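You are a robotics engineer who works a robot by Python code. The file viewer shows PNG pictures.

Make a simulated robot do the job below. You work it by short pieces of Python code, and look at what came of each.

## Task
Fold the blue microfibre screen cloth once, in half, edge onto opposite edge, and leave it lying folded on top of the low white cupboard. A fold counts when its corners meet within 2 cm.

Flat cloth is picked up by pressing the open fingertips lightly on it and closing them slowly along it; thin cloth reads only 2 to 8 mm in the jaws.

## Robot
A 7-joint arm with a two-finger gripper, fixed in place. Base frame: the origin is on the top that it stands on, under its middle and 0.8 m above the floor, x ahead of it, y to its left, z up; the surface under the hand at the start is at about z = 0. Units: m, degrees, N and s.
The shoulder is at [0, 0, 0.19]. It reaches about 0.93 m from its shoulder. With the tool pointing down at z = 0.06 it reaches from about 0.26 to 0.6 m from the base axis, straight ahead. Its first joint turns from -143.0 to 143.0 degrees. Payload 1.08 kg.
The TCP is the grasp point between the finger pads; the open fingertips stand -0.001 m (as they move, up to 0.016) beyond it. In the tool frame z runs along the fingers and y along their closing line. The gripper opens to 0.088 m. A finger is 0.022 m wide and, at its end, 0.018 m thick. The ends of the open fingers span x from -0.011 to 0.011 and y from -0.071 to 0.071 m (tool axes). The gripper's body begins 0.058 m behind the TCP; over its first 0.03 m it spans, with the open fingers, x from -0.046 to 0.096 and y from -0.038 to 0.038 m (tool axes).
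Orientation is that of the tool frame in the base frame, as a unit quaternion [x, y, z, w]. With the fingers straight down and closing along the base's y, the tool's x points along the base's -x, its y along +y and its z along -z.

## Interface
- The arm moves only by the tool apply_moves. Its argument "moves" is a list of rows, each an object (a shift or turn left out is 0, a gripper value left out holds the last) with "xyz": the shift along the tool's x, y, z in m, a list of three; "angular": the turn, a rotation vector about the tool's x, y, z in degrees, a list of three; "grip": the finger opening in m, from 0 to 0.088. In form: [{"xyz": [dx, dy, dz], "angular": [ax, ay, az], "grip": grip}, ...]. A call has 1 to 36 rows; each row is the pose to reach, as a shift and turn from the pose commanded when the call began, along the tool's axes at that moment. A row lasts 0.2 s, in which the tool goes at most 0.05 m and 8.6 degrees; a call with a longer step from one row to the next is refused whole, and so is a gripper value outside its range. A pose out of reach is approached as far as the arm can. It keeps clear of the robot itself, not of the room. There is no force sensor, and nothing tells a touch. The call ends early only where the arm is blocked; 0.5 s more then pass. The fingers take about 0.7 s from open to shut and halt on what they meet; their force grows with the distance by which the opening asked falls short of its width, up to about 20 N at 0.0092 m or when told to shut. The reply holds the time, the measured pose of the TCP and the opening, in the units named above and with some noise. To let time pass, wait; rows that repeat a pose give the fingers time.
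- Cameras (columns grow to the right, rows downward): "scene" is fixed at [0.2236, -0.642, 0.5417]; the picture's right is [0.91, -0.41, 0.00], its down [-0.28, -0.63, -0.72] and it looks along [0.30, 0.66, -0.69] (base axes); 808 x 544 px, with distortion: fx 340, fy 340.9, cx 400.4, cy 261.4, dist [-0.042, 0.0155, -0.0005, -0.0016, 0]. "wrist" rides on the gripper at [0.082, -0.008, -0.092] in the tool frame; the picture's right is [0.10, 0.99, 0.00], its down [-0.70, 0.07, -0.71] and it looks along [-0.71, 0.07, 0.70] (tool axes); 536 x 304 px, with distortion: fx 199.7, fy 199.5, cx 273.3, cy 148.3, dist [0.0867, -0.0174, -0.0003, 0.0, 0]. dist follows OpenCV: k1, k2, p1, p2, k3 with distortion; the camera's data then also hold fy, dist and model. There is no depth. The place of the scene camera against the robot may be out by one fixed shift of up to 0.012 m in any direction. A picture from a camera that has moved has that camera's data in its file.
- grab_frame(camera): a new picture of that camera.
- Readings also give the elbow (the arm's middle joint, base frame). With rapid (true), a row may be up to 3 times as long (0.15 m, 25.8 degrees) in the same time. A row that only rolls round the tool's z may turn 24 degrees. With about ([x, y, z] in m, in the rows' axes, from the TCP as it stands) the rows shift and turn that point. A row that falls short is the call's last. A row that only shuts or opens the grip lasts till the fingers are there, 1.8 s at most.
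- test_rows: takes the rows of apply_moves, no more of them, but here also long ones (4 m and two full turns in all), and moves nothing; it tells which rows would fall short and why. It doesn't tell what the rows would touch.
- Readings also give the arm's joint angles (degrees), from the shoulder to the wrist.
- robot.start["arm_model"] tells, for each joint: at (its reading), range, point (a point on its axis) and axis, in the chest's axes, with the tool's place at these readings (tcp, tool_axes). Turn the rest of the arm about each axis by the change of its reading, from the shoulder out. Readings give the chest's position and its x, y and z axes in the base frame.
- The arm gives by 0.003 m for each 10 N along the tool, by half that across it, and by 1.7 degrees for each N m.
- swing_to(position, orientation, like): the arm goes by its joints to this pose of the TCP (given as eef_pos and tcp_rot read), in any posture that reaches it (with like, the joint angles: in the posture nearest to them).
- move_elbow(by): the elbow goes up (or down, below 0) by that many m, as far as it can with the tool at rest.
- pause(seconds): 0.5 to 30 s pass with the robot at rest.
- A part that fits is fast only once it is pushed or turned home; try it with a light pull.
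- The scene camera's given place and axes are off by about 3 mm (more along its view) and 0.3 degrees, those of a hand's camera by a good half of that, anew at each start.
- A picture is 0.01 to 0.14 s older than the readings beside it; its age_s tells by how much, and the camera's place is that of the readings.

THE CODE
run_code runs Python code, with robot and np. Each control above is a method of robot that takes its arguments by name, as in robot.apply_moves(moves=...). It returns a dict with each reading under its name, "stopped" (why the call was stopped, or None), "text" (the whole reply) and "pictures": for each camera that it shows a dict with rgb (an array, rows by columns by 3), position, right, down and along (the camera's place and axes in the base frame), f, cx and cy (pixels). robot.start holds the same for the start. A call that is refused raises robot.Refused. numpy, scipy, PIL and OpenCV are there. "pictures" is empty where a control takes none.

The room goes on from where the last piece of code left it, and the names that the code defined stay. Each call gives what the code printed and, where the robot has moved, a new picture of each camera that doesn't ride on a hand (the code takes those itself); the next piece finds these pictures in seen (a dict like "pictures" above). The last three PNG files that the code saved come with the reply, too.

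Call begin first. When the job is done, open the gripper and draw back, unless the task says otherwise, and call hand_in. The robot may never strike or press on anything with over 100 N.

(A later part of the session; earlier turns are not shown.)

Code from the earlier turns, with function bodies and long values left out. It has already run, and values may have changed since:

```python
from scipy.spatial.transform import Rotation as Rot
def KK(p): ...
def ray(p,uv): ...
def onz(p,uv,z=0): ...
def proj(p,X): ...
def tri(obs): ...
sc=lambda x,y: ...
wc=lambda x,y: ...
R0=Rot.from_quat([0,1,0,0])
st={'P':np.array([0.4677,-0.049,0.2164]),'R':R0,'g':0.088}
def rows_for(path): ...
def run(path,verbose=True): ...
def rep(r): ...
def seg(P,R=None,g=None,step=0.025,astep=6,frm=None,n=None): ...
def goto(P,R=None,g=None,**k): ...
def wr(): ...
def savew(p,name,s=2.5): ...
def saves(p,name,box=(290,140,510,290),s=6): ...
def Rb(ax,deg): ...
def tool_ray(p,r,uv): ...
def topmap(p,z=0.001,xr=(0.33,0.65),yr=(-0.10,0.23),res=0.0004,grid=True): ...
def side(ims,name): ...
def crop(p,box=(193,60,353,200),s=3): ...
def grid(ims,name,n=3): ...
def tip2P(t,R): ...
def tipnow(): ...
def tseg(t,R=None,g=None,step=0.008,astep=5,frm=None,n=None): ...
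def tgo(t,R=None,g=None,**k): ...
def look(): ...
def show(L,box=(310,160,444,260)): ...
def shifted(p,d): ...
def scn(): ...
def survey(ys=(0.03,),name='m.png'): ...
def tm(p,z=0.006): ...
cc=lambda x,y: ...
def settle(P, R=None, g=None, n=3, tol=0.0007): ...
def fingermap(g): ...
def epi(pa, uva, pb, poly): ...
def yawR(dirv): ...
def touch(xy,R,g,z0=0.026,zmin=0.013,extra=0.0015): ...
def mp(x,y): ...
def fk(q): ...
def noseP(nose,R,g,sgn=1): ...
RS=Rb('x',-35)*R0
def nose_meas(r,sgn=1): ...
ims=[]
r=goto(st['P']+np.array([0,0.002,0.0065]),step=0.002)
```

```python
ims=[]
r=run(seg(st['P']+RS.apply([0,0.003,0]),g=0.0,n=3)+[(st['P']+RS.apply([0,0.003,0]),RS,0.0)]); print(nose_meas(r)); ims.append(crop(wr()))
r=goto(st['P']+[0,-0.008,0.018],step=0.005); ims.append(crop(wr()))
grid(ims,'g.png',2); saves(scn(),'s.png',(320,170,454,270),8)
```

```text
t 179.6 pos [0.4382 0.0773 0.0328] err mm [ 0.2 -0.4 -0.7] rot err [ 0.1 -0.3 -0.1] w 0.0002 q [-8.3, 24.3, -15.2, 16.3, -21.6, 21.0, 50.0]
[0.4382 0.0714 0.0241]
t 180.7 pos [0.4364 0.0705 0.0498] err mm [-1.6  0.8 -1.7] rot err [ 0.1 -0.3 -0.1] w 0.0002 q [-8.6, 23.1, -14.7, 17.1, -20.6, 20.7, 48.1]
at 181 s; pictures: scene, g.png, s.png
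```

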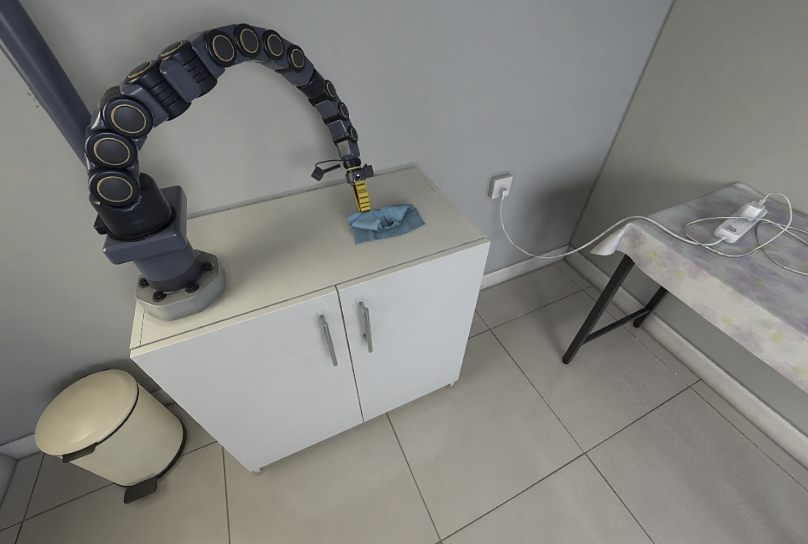

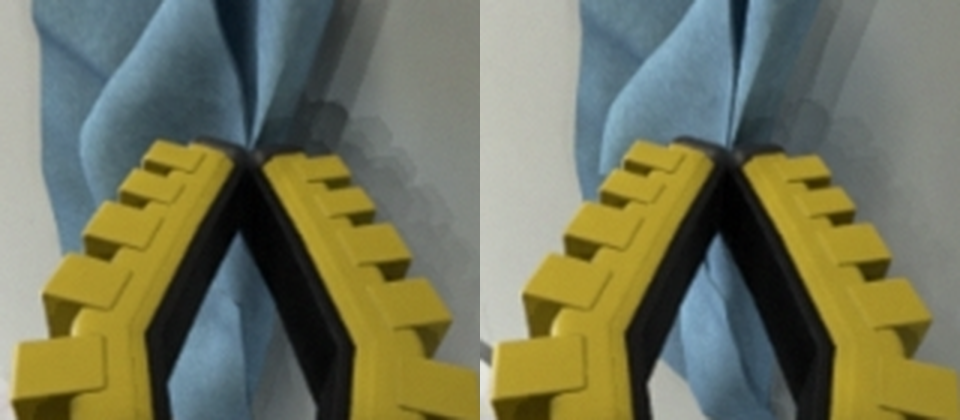

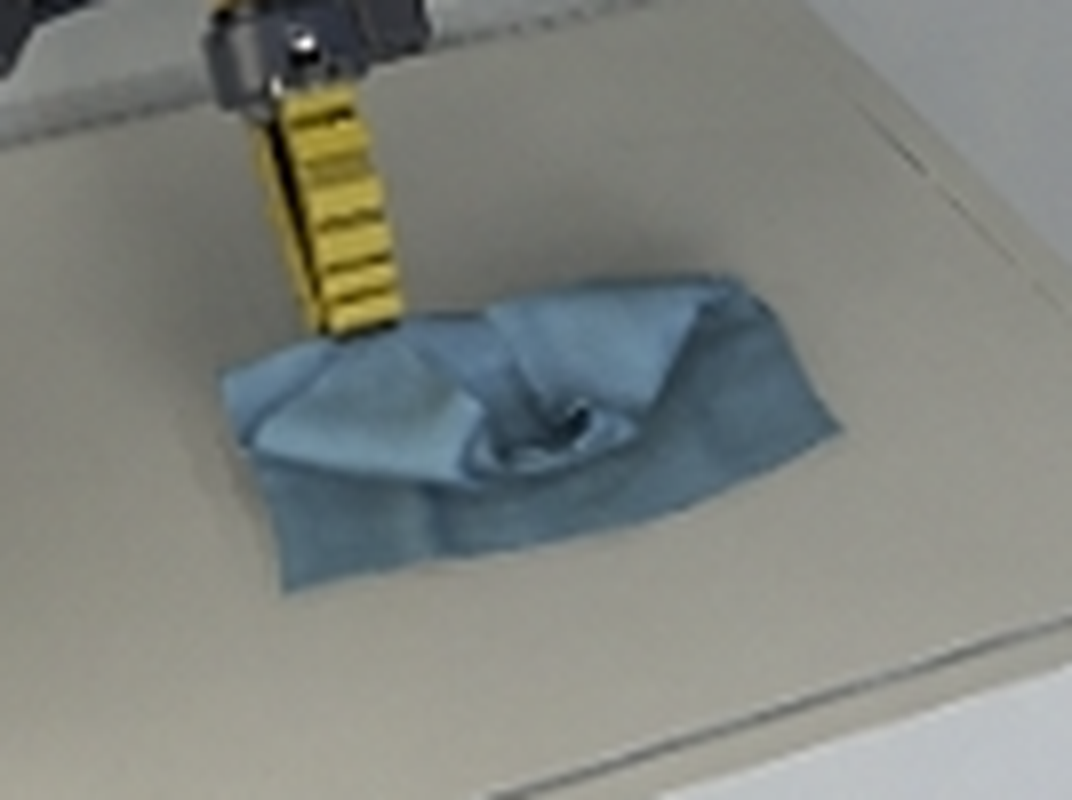

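```python
r=goto(st['P']+[0,0.008,-0.020],step=0.005)
r=run(seg(st['P'],g=0.022,n=3)+[(st['P'],RS,0.022)])
r=goto(st['P']+[0,0.018,0.006],step=0.005); robot.pause(seconds=0.5); c0=wr()
goto([0.43,0.09,0.06],R0,0.088); robot.pause(seconds=0.5); c1=wr()
goto([0.43,0.10,0.052],Rb('z',-50)*R0,astep=8); robot.pause(seconds=0.5); c2=wr()
crop(c0,(173,0,373,180),4).save('w0.png'); crop(c1,(113,0,433,220),4).save('w1.png'); crop(c2,(113,0,433,220),4).save('w2.png')
```

```text
t 182.0 pos [0.4385 0.0784 0.0304] err mm [ 0.5  0.7 -1.1] rot err [ 0.1 -0.3 -0.1] w 0.0002 q [-8.0, 24.5, -15.3, 16.1, -21.8, 21.0, 50.1]
t 183.8 pos [0.4387 0.0783 0.0306] err mm [ 0.7  0.6 -0.9] rot err [ 0.1 -0.3 -0.1] w 0.0237 q [-8.0, 24.4, -15.3, 16.1, -21.8, 21.0, 50.1]
t 184.9 pos [0.438  0.0977 0.0369] err mm [ 0.   2.  -0.6] rot err [ 0.1 -0.3 -0.1] w 0.0237 q [-9.4, 24.5, -15.6, 15.4, -20.4, 22.2, 50.2]
t 187.0 pos [0.4296 0.0913 0.0577] err mm [-0.4  1.3 -2.3] rot err [ 0.2  0.  -0.1] w 0.0882 q [-19.1, 18.8, 8.3, 22.5, -16.2, 11.2, 18.9]
t 189.4 pos [0.4301 0.0995 0.0509] err mm [ 0.1 -0.5 -1.1] rot err [ 0.  -0.3 -0.1] w 0.0882 q [-13.7, 19.3, 0.6, 22.5, -1.3, 10.7, 63.8]
at 190 s; pictures: scene, w0.png, w1.png, w2.png
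```

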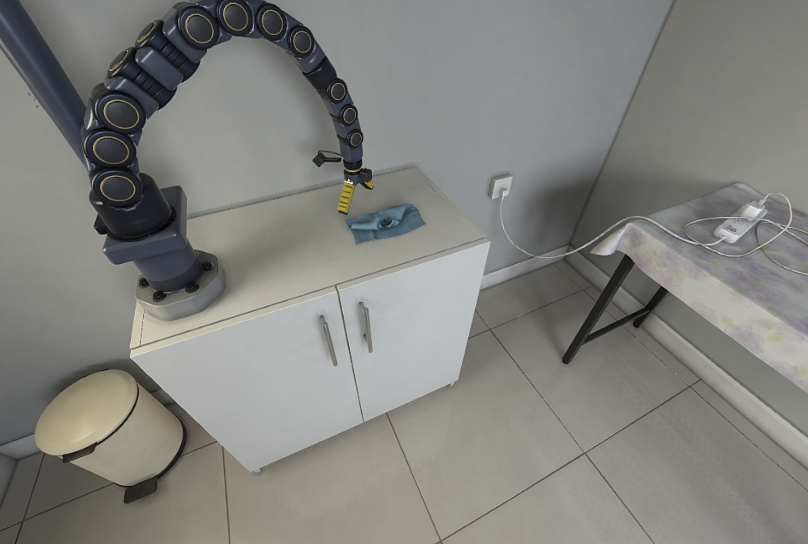

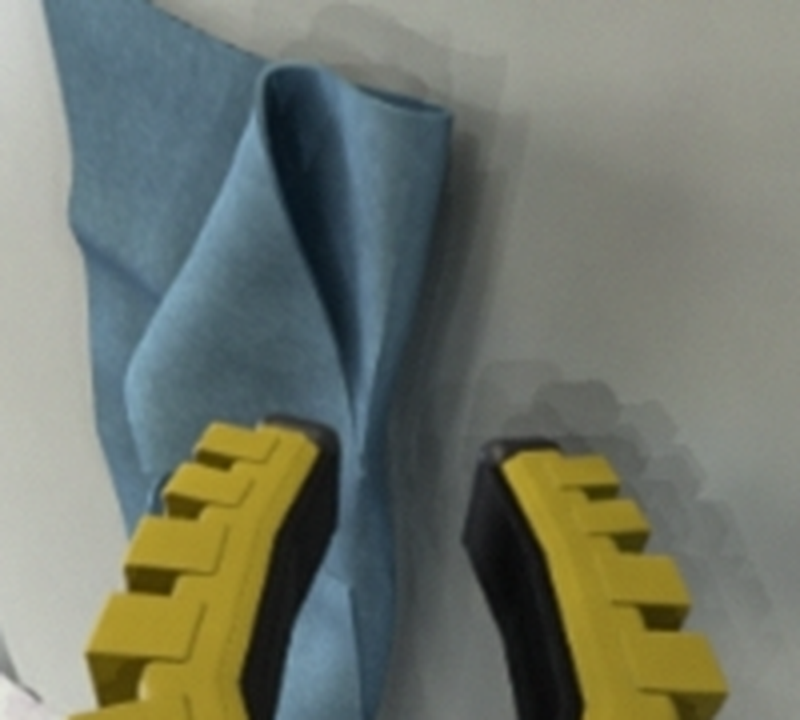

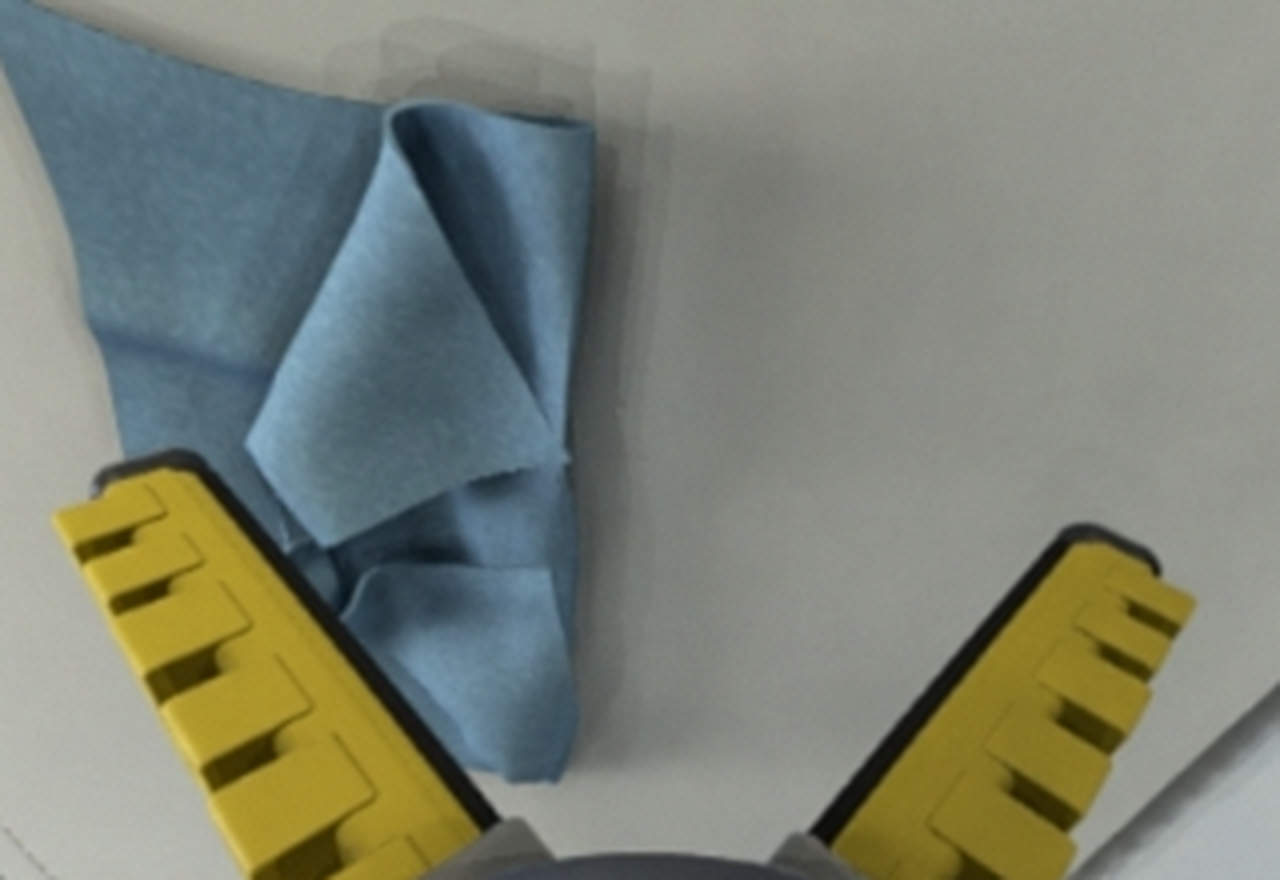

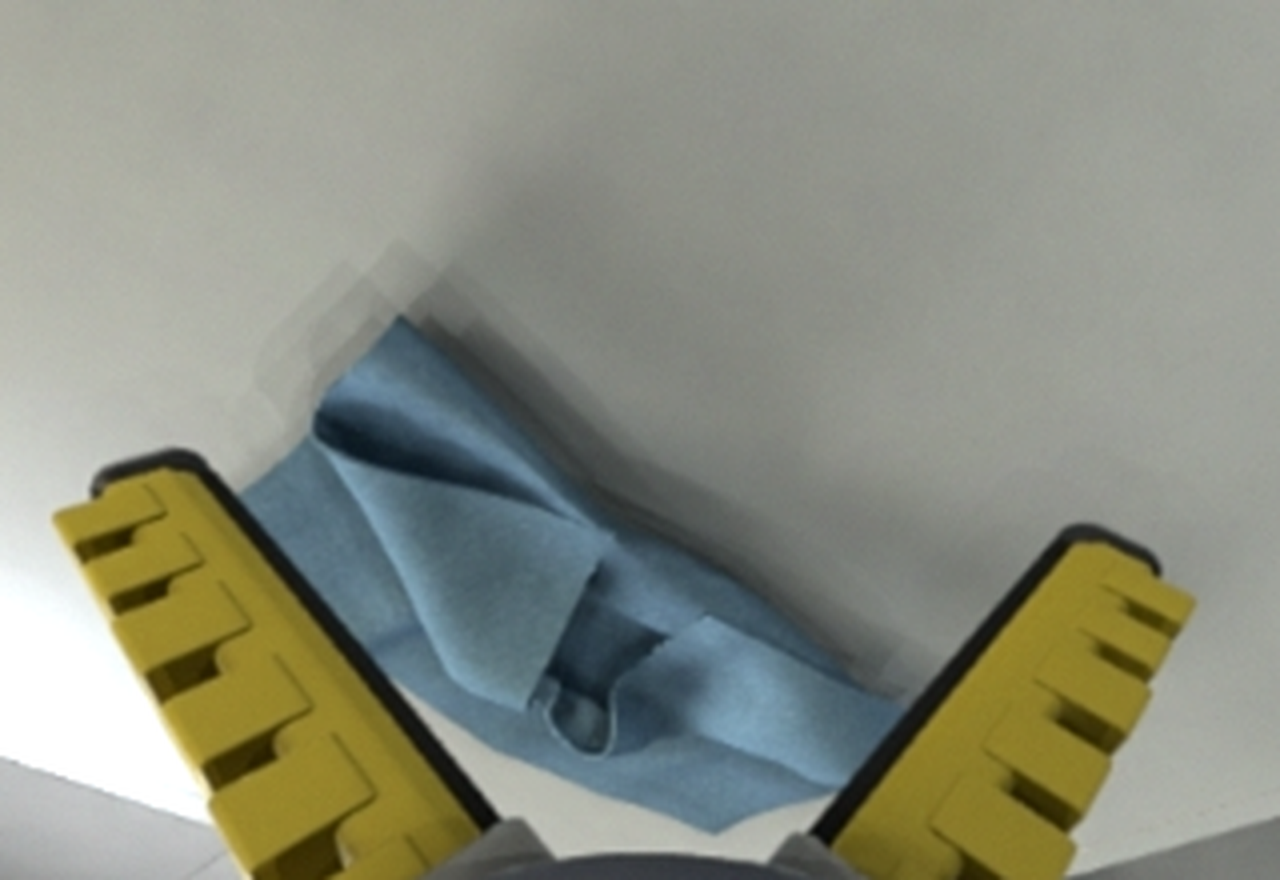

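```python
RP=Rb('z',-108)*R0
goto([0.425,0.03,0.065],RP,0.0,astep=8)
goto([0.424,0.004,0.055],step=0.01)
goto([0.424,0.004,0.026],step=0.006)
ims=[crop(wr(),(173,0,373,180),2.6)]; ss=[crop(scn(),(330,180,440,255),5)]
for y in (0.020,0.030):
    goto([0.425,y,0.026],step=0.004); ims.append(crop(wr(),(173,0,373,180),2.6)); ss.append(crop(scn(),(330,180,440,255),5))
grid(ims,'g.png',3); grid(ss,'s.png',3)
```

```text
t 191.8 pos [0.4237 0.0301 0.0636] err mm [-1.3  0.1 -1.4] rot err [-0.  -0.2 -0.2] w 0.0 q [0.3, 17.9, -5.4, 24.0, 12.6, 10.2, 105.8]
t 192.9 pos [0.423  0.0058 0.0538] err mm [-1.   1.8 -1.2] rot err [-0.1 -0.2  0. ] w 0.0 q [3.0, 18.3, -4.6, 24.1, 10.9, 9.5, 103.1]
t 194.2 pos [0.4239 0.005  0.0249] err mm [-0.1  1.  -1.1] rot err [-0.1 -0.2 -0.1] w 0.0 q [3.2, 19.9, -4.8, 23.7, 11.1, 8.5, 103.1]
t 195.5 pos [0.4252 0.0194 0.0239] err mm [ 0.2 -0.6 -2.1] rot err [-0.1 -0.2 -0.1] w 0.0 q [1.9, 20.0, -5.4, 23.5, 12.2, 8.7, 104.6]
t 196.4 pos [0.4247 0.0299 0.0241] err mm [-0.3 -0.1 -1.9] rot err [-0.1 -0.2 -0.1] w 0.0 q [0.8, 20.0, -5.8, 23.5, 13.1, 8.6, 105.5]
at 196 s; pictures: scene, g.png, s.png
```

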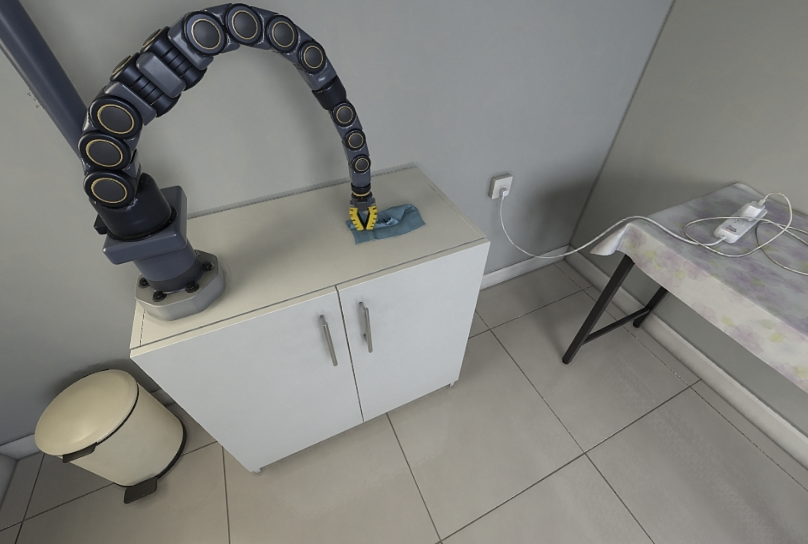

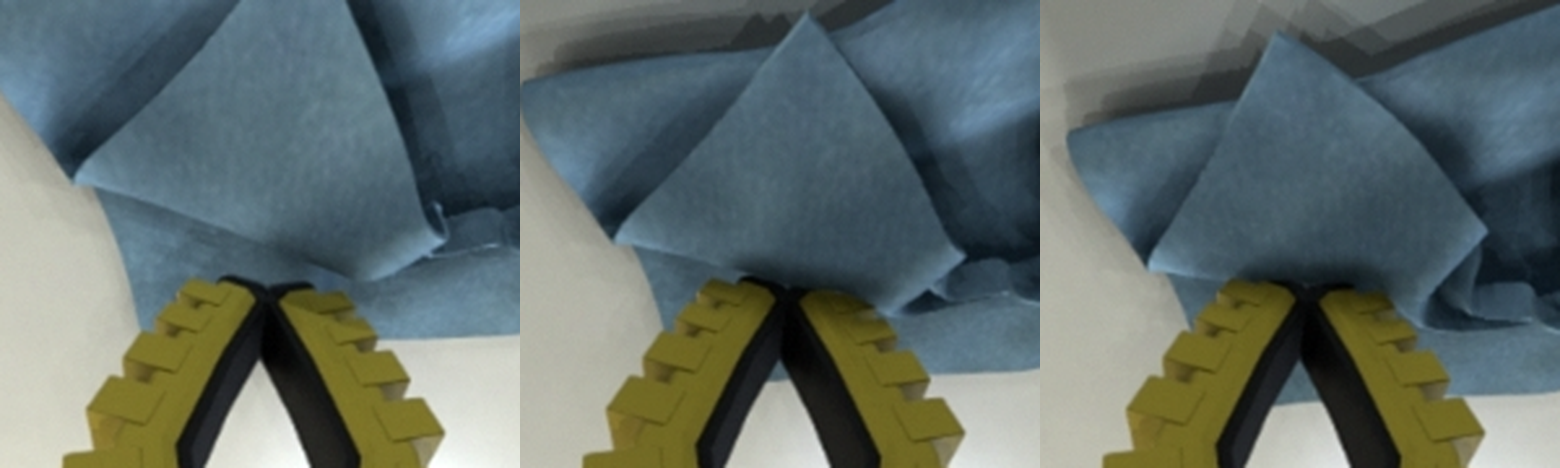

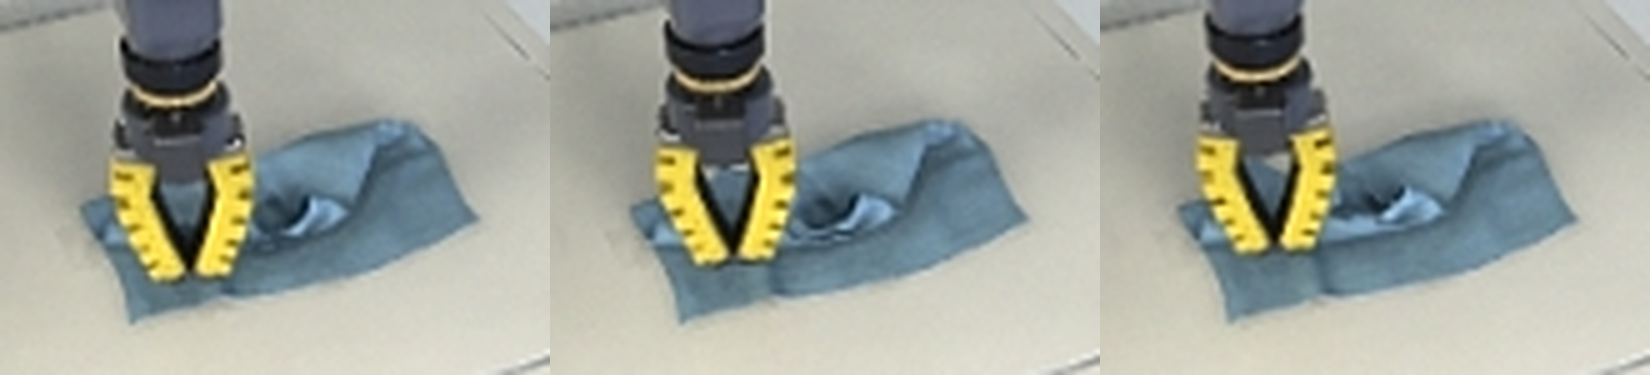

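```python
goto([0.425,0.027,0.06],step=0.006)
goto([0.43,0.08,0.065],Rb('z',-80)*R0,0.088); robot.pause(seconds=0.5); c2=wr()
goto([0.43,0.10,0.062],R0,0.088,astep=8); robot.pause(seconds=0.5); c1=wr()
crop(c1,(113,0,433,220),4).save('w1.png'); crop(c2,(113,0,433,220),4).save('w2.png')
```

```text
t 198.1 pos [0.4242 0.028  0.0588] err mm [-0.8  1.  -1.2] rot err [-0.1 -0.2  0. ] w 0.0 q [0.9, 18.1, -5.7, 23.9, 13.1, 10.0, 105.1]
t 199.4 pos [0.4283 0.081  0.0637] err mm [-1.7  1.  -1.3] rot err [-0.2 -0.   0.3] w 0.0882 q [-7.2, 18.4, -4.3, 23.0, 8.7, 11.0, 86.8]
t 202.5 pos [0.4301 0.1016 0.0604] err mm [ 0.1  1.6 -1.6] rot err [ 0.2 -0.1  0.1] w 0.0882 q [-18.3, 18.7, 5.8, 22.5, -11.3, 11.3, 17.8]
at 203 s; pictures: scene, w1.png, w2.png
```

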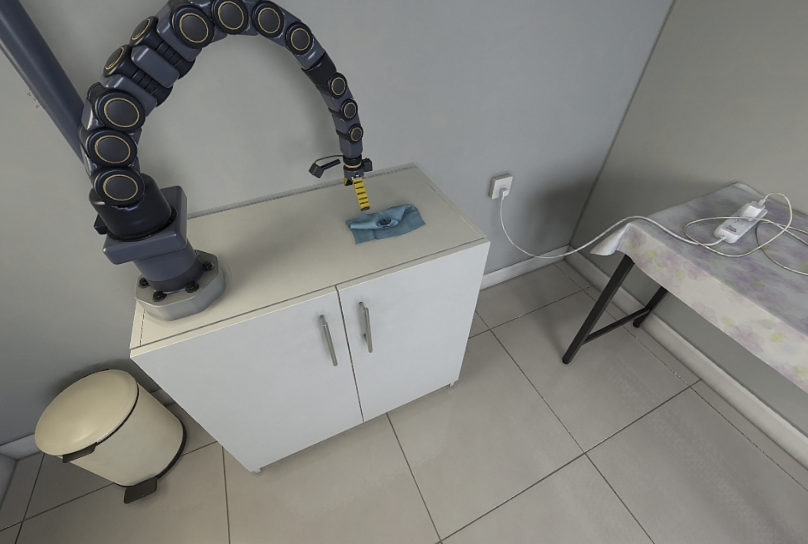

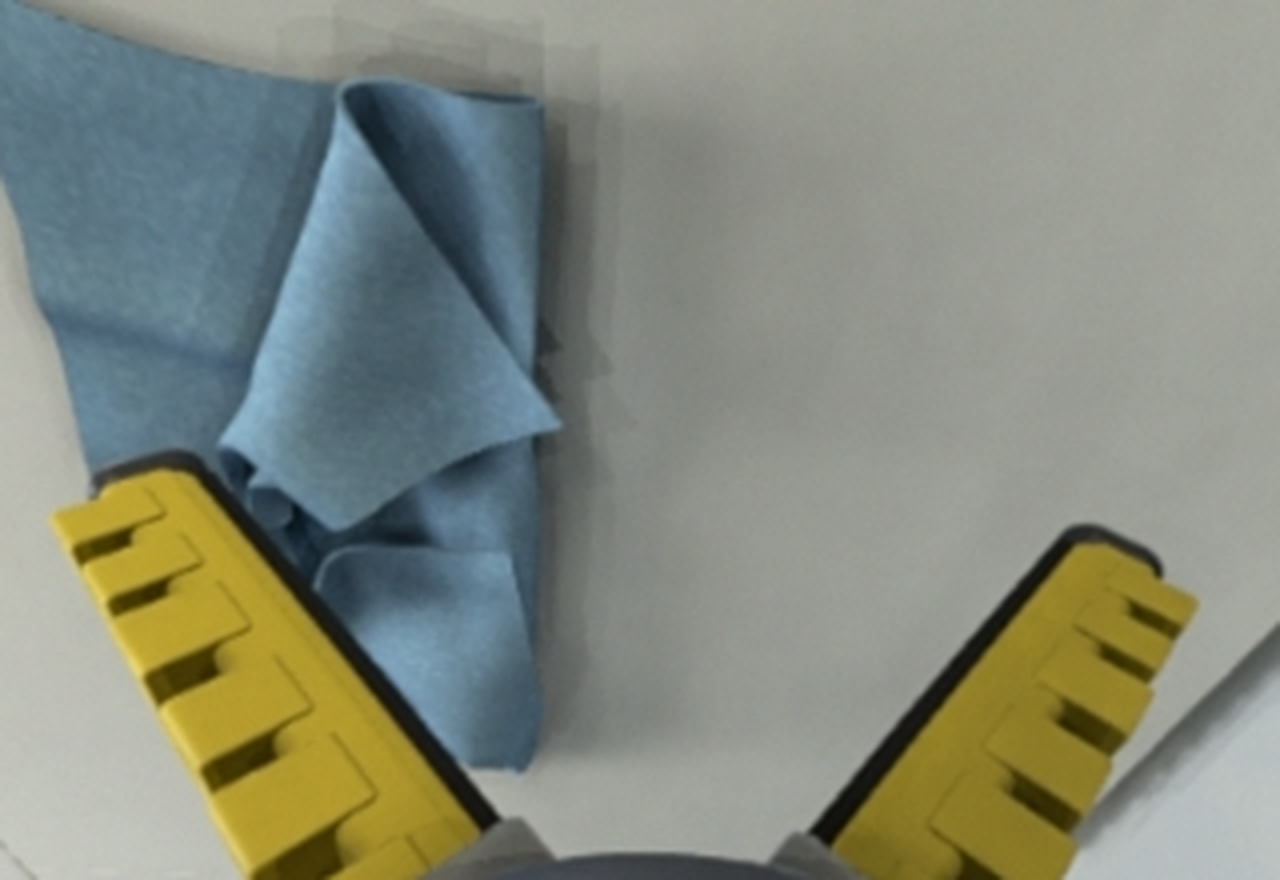

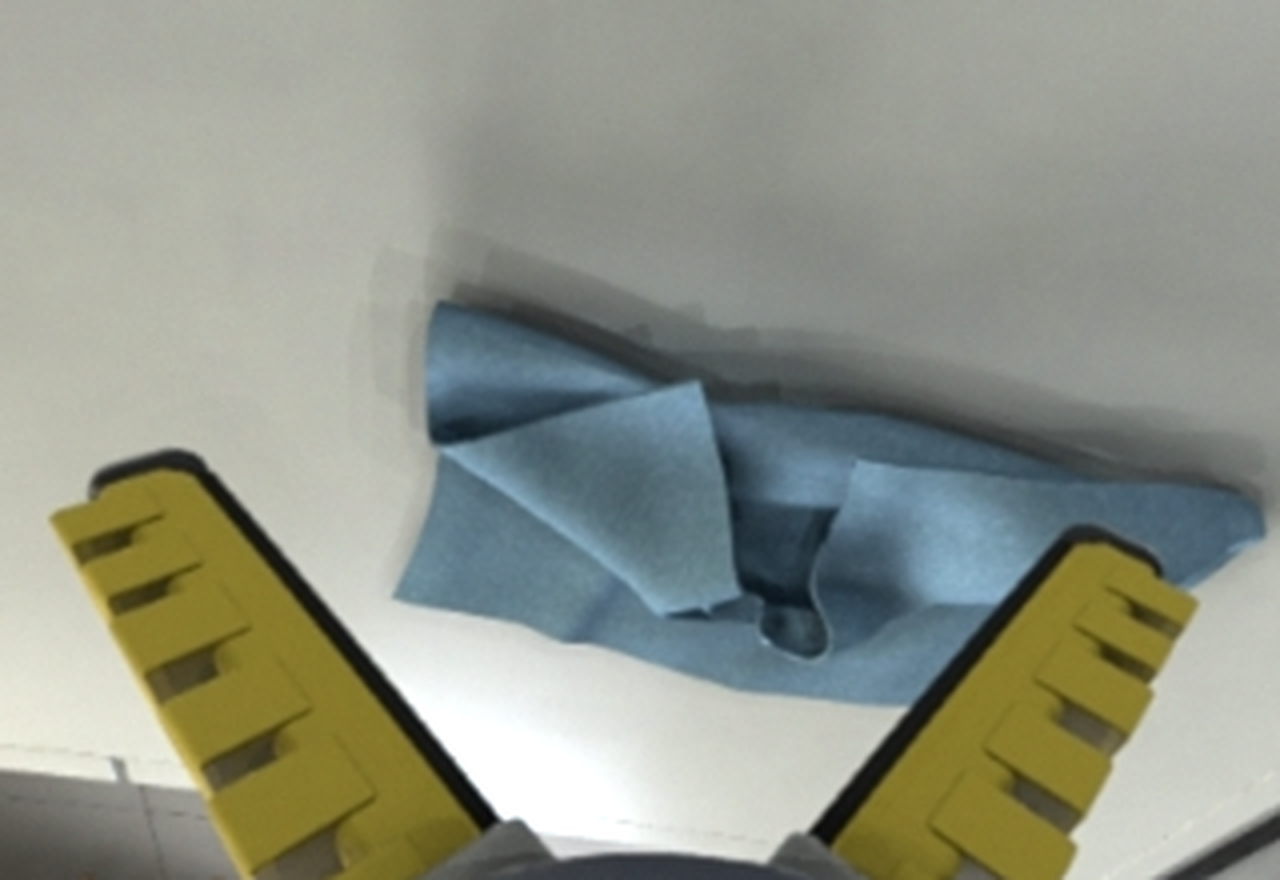

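```python
print("A'",tri([(c1,cc(563,427)),(c2,cc(699,380))]))
goto([0.425,0.03,0.065],RP,0.0,astep=8)
goto([0.425,0.008,0.055],step=0.01)
goto([0.425,0.008,0.026],step=0.006)
ims=[]
for y in (0.033,0.041):
    goto([0.427,y,0.026],step=0.004); ims.append(crop(wr(),(173,0,373,180),2.6))
goto([0.427,0.041,0.06],step=0.006); ims.append(crop(wr(),(173,0,373,180),2.6))
grid(ims,'g.png',3)
goto([0.43,0.08,0.065],Rb('z',-80)*R0,0.088); robot.pause(seconds=0.5); c2=wr()
goto([0.43,0.10,0.062],R0,0.088,astep=8); robot.pause(seconds=0.5); c1=wr()
crop(c1,(113,0,433,220),4).save('w1.png'); crop(c2,(113,0,433,220),4).save('w2.png')
```

```text
A' (array([0.4385, 0.0863, 0.0182]), [array([-0.4,  0.5]), array([-0.3, -0.6])])
t 206.2 pos [0.4251 0.0304 0.064 ] err mm [ 0.1  0.4 -1. ] rot err [ 0.2 -0.1 -0.4] w 0.0 q [2.2, 17.9, -7.6, 23.8, 17.7, 10.5, 103.2]
t 207.2 pos [0.4242 0.0084 0.0539] err mm [-0.8  0.4 -1.1] rot err [ 0.1 -0.1 -0.1] w 0.0 q [4.5, 18.3, -6.8, 23.9, 16.2, 9.9, 100.8]
t 208.5 pos [0.4252 0.0078 0.0238] err mm [ 0.2 -0.2 -2.2] rot err [ 0.1 -0.1 -0.1] w 0.0 q [4.9, 20.0, -7.1, 23.4, 16.3, 8.8, 100.9]
t 210.3 pos [0.4277 0.032  0.0249] err mm [ 0.7 -1.  -1.1] rot err [ 0.1 -0.1 -0.1] w 0.0 q [2.8, 20.1, -8.3, 23.0, 18.0, 9.2, 103.7]
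t 211.0 pos [0.4265 0.0409 0.0235] err mm [-0.5 -0.1 -2.5] rot err [ 0.2 -0.1 -0.2] w 0.0 q [2.1, 20.1, -8.6, 23.0, 18.7, 9.2, 104.5]
t 212.7 pos [0.4269 0.0413 0.0581] err mm [-0.1  0.3 -1.9] rot err [ 0.3 -0.1 -0.1] w 0.0 q [1.5, 18.2, -8.4, 23.5, 18.9, 10.5, 104.1]
t 214.0 pos [0.4313 0.0802 0.0648] err mm [ 1.3  0.2 -0.2] rot err [-0.1  0.2  0.3] w 0.0878 q [-4.6, 18.4, -6.7, 22.7, 13.7, 11.4, 84.1]
t 217.0 pos [0.4292 0.0997 0.0609] err mm [-0.8 -0.3 -1.1] rot err [0.  0.1 0.2] w 0.0878 q [-17.6, 18.8, 5.1, 22.5, -10.2, 11.3, 17.4]
at 217 s; pictures: scene, g.png, w1.png, w2.png
```

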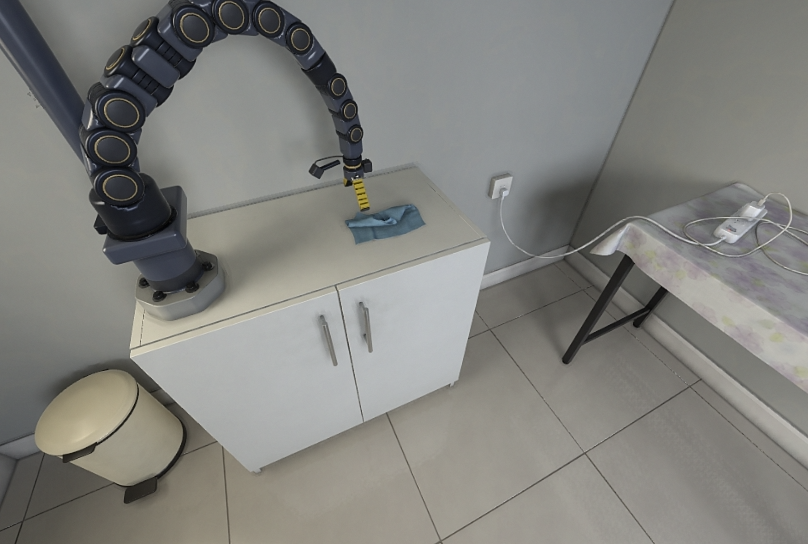

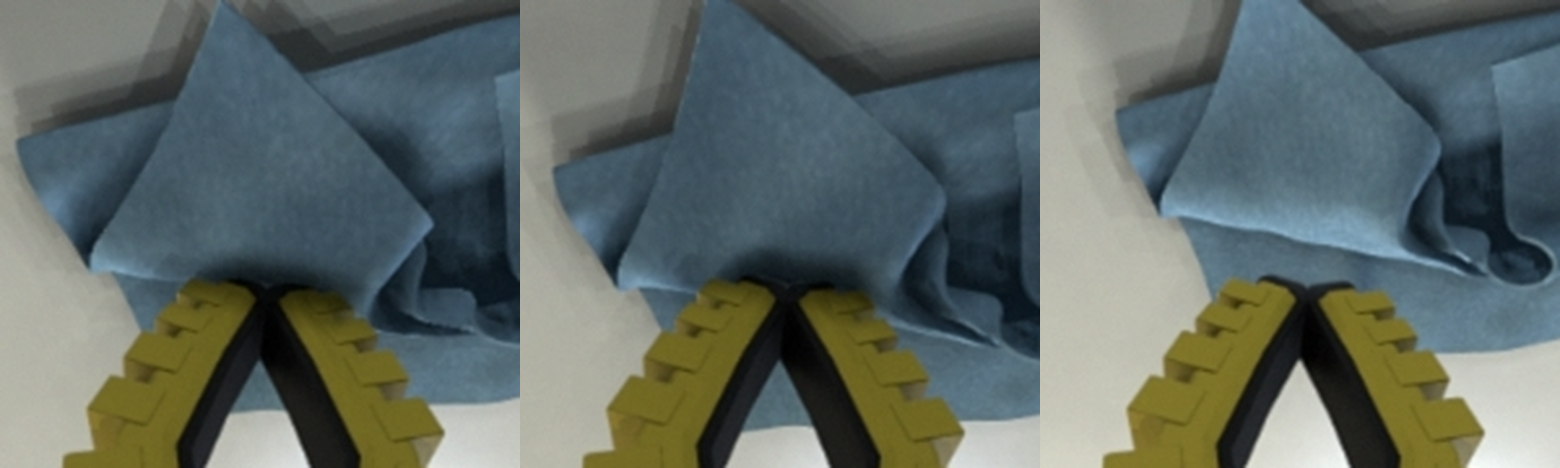

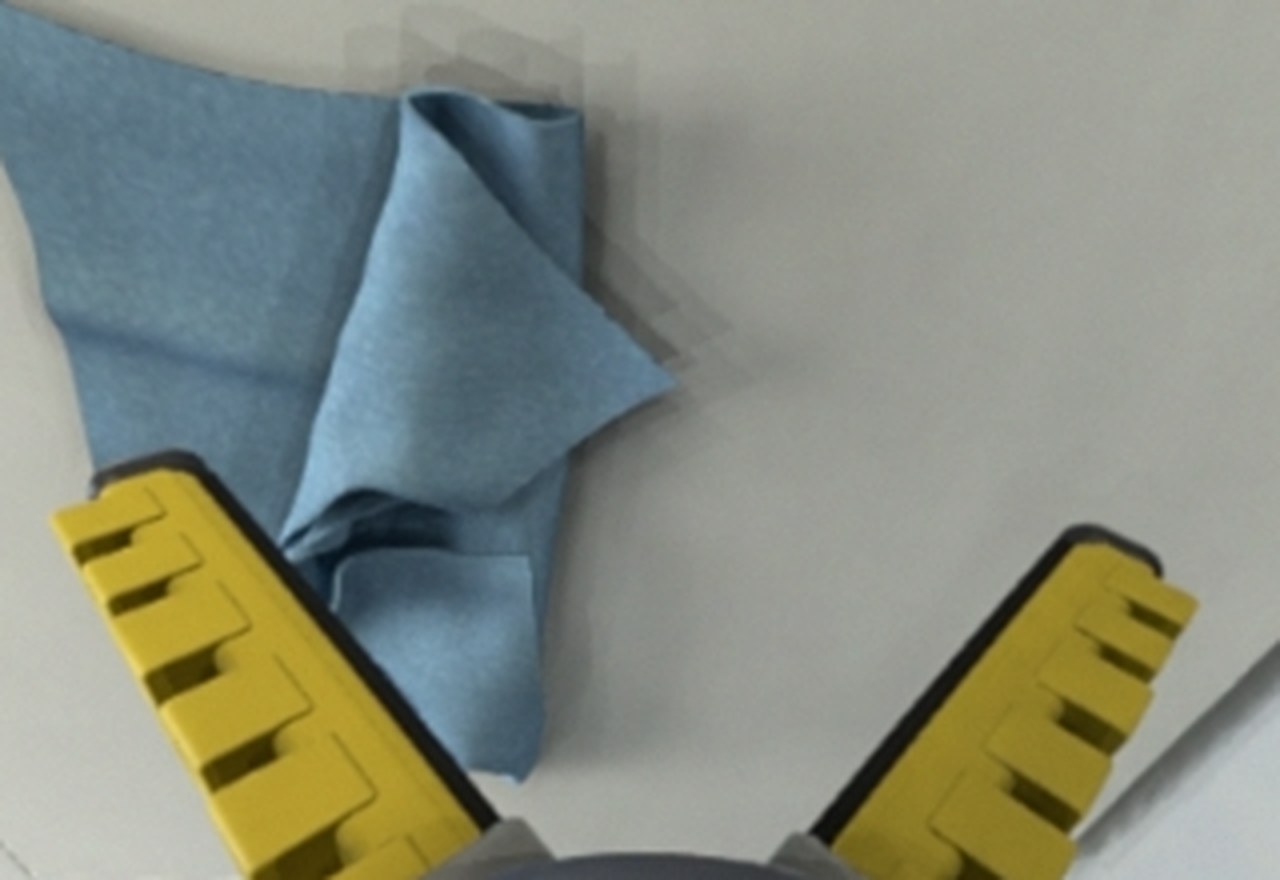

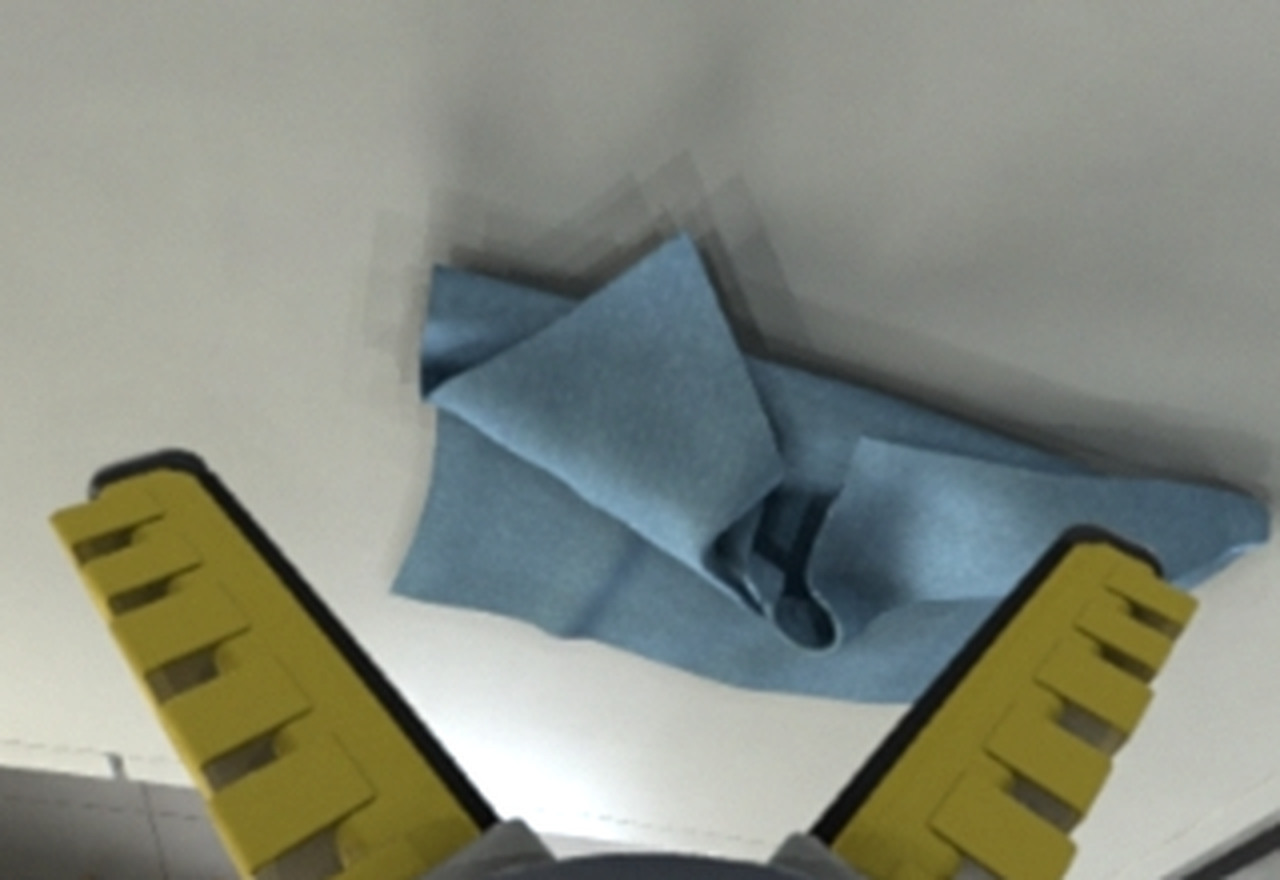

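```python
Ap=tri([(c1,cc(681,382)),(c2,cc(686,230))]); print("A'",Ap)
print("B'",tri([(c1,cc(530,556)),(c2,cc(861,437))]))
print('crease',tri([(c1,cc(582,110)),(c2,cc(436,265))]), onz(c1,cc(580,290),0.006), onz(c1,cc(570,450),0.006))
print('D',onz(c2,cc(390,591),0.0005))
```

```text
A' (array([0.4297, 0.1078, 0.0092]), [array([-0.6,  0.6]), array([-0.5, -0.9])])
B' (array([0.4785, 0.0783, 0.0107]), [array([-0.6,  0.7]), array([-0.4, -0.9])])
crease (array([0.3873, 0.0861, 0.003 ]), [array([-0.5,  0.6]), array([-0.4, -0.6])]) [0.4144 0.0874 0.006 ] [0.4497 0.0869 0.006 ]
D [ 0.3835 -0.0089  0.0005]
at 217 s; pictures: none, as the robot has not moved
```

```python
RS=Rb('x',-15)*R0; gS=0.034
goto(noseP([0.4295,0.118,0.04],RS,gS+0.002),RS,gS)
offs=np.array([0,0.0008,-0.0013])
ims=[]
for y,z in ((0.117,0.0075),(0.109,0.007),(0.104,0.007)):
    r=goto(noseP([0.4295,y,z],RS,gS+0.002)-offs,step=0.004); print(nose_meas(r)); ims.append(crop(wr()))
grid(ims,'g.png',3)
```

```text
t 218.3 pos [0.4288 0.1051 0.0526] err mm [-0.7  1.8 -2.2] rot err [ 0.3 -0.3  0.2] w 0.0357 q [-14.9, 20.2, -6.3, 20.7, -10.9, 14.2, 33.8]
t 220.2 pos [0.4287 0.1033 0.0241] err mm [-0.8  1.8  0.5] rot err [-0.2  0.   0.1] w 0.0357 q [-13.5, 21.9, -7.3, 20.2, -11.7, 13.5, 35.9]
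[0.4287 0.1178 0.0093]
t 221.2 pos [0.4314 0.0942 0.0223] err mm [ 1.9  0.7 -0.8] rot err [-0.1  0.   0.2] w 0.0361 q [-12.7, 21.9, -7.1, 20.3, -12.3, 13.2, 35.1]
[0.4313 0.1089 0.0075]
t 221.8 pos [0.4297 0.0892 0.0227] err mm [ 0.2  0.7 -0.4] rot err [-0.1  0.   0.1] w 0.0356 q [-12.2, 21.7, -7.0, 20.5, -12.5, 13.0, 34.9]
[0.4297 0.1037 0.0079]
at 222 s; pictures: scene, g.png
```

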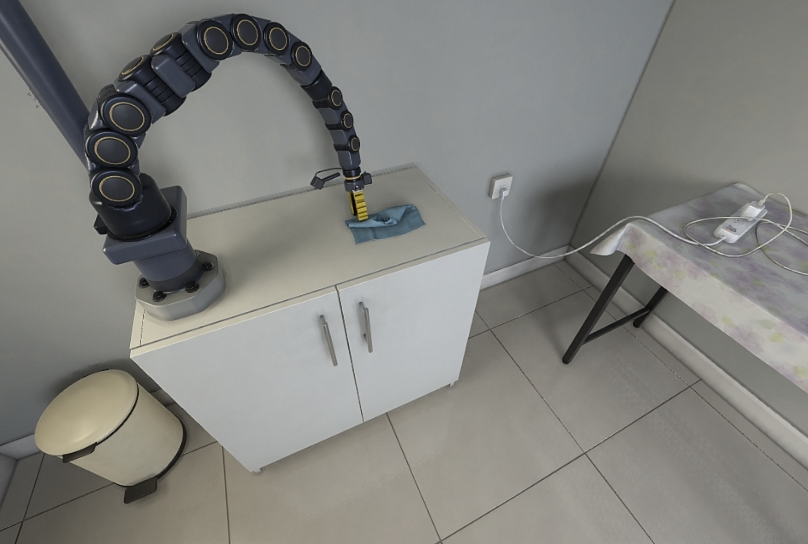

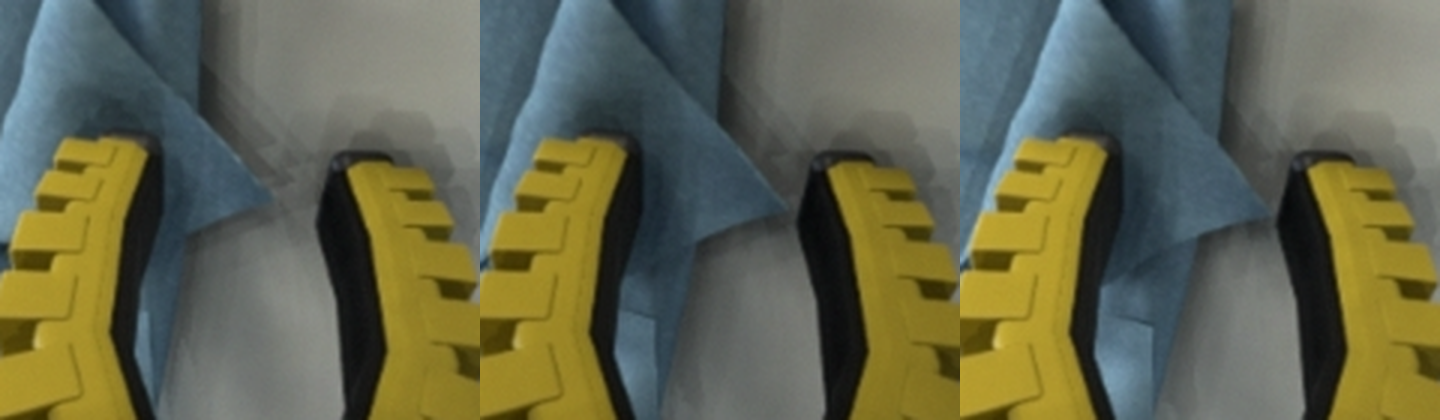

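```python
ims=[]
for g,y,z in ((0.027,0.101,0.0072),(0.020,0.099,0.008),(0.014,0.099,0.011)):
    r=run(seg(noseP([0.4295,y,z],RS,g+0.002)-offs,g=g,n=3)); print(nose_meas(r)); ims.append(crop(wr()))
grid(ims,'g.png',3)
```

```text
t 223.1 pos [0.4299 0.0885 0.0197] err mm [ 0.4 -0.4 -2.7] rot err [-0.1  0.   0.1] w 0.0282 q [-12.2, 21.8, -7.1, 20.5, -12.5, 13.0, 34.9]
[0.4299 0.0994 0.0059]
t 224.0 pos [0.4282 0.0906 0.021 ] err mm [-1.3  0.3 -1.3] rot err [-0.1  0.1  0.1] w 0.0217 q [-12.4, 21.8, -7.1, 20.4, -12.4, 13.0, 35.0]
[0.4282 0.0983 0.008 ]
t 224.9 pos [0.4276 0.0928 0.0227] err mm [-1.9 -0.4 -1.8] rot err [-0.1  0.1  0.1] w 0.0157 q [-12.7, 21.7, -7.1, 20.5, -12.1, 13.1, 35.0]
[0.4276 0.0977 0.0105]
at 225 s; pictures: scene, g.png
```

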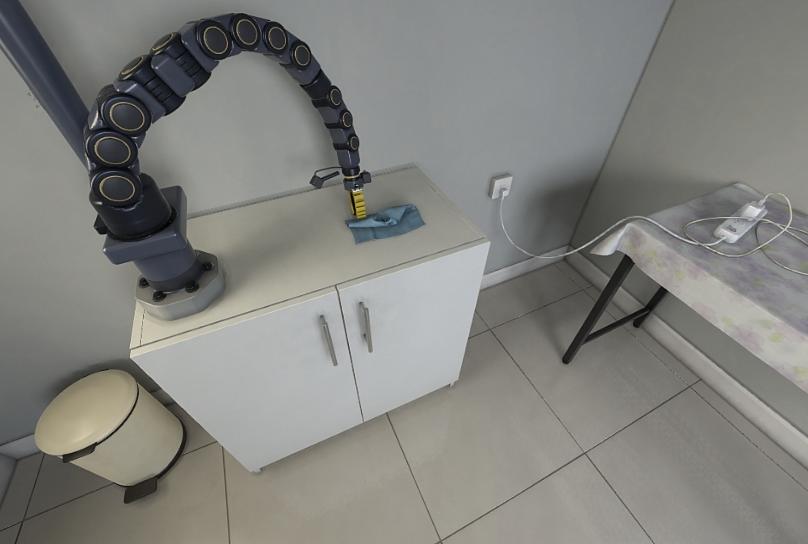

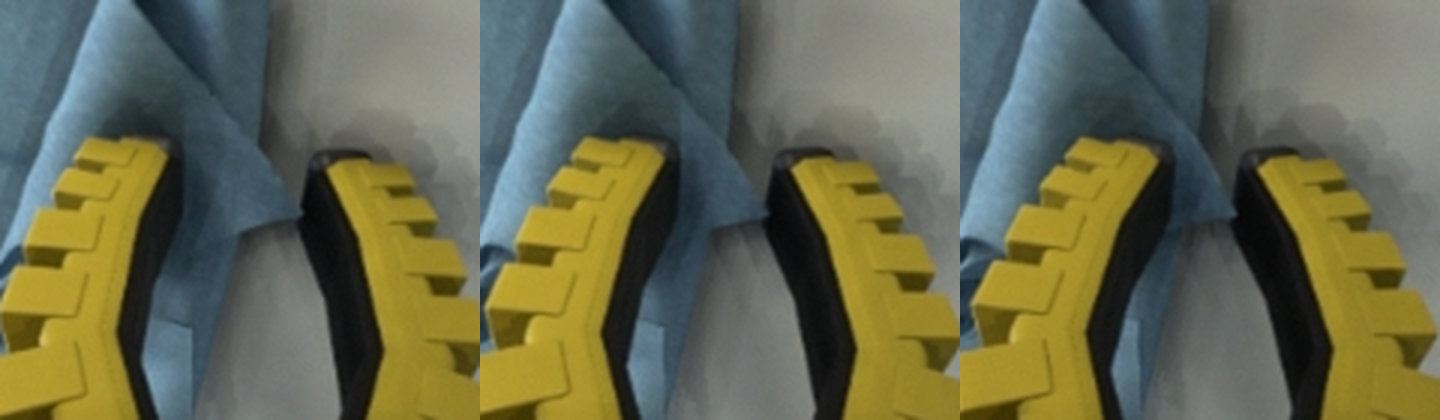

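```python
ims=[]
RS=Rb('x',-22)*R0
for g,y,z in ((0.011,0.0965,0.0150),(0.007,0.0935,0.0175)):
    r=run(seg(noseP([0.4305,y,z],RS,g+0.002)-offs,RS,g=g,n=3)); print(nose_meas(r)); ims.append(crop(wr(),(213,80,333,185),5))
grid(ims,'g.png',2)
```

```text
t 225.8 pos [0.4303 0.0942 0.029 ] err mm [-0.2  0.6  0.5] rot err [0.2 0.  0.1] w 0.0136 q [-11.4, 22.3, -10.9, 19.2, -14.1, 15.7, 41.3]
[0.4303 0.0966 0.0167]
t 226.8 pos [0.4308 0.0928 0.03  ] err mm [ 0.3  0.3 -0.2] rot err [0.1 0.  0.1] w 0.0084 q [-11.3, 22.2, -10.8, 19.3, -14.1, 15.7, 41.1]
[0.4308 0.0928 0.0187]
at 227 s; pictures: scene, g.png
```

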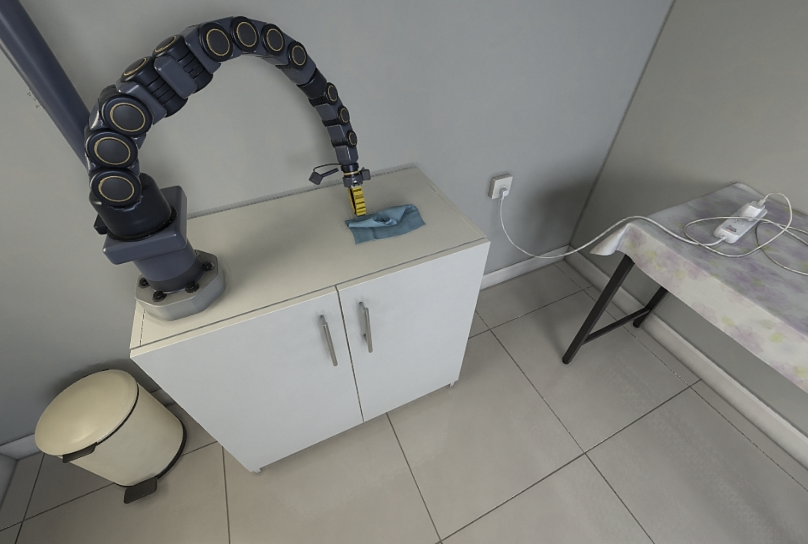

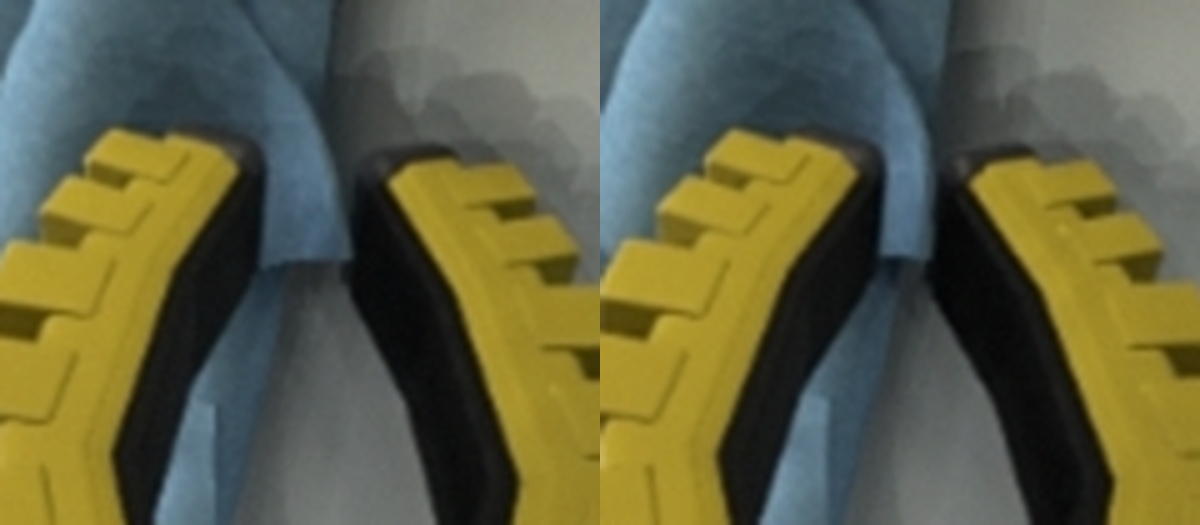

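```python
ims=[]
P=noseP([0.4305,0.0915,0.0155],RS,0.002)-offs
r=run(seg(P,RS,g=0.0,n=3)+[(P,RS,0.0)]); print(nose_meas(r)); ims.append(crop(wr(),(193,40,353,185),4))
r=goto(st['P']+[-0.003,-0.008,0.022],step=0.005); ims.append(crop(wr(),(193,40,353,185),4))
grid(ims,'g.png',2); saves(scn(),'s.png',(320,170,454,270),8)
```

```text
t 227.9 pos [0.4305 0.0936 0.0263] err mm [ 0.  -0.1 -0.6] rot err [ 0.1 -0.1  0.1] w 0.0 q [-11.3, 22.4, -11.0, 19.1, -14.2, 15.7, 41.5]
[0.4305 0.0897 0.0166]
t 229.4 pos [0.4272 0.0862 0.0477] err mm [-0.3  0.5 -1.2] rot err [ 0.2 -0.1  0.1] w 0.0 q [-11.8, 21.0, -10.2, 20.1, -13.5, 15.6, 39.4]
at 230 s; pictures: scene, g.png, s.png
```

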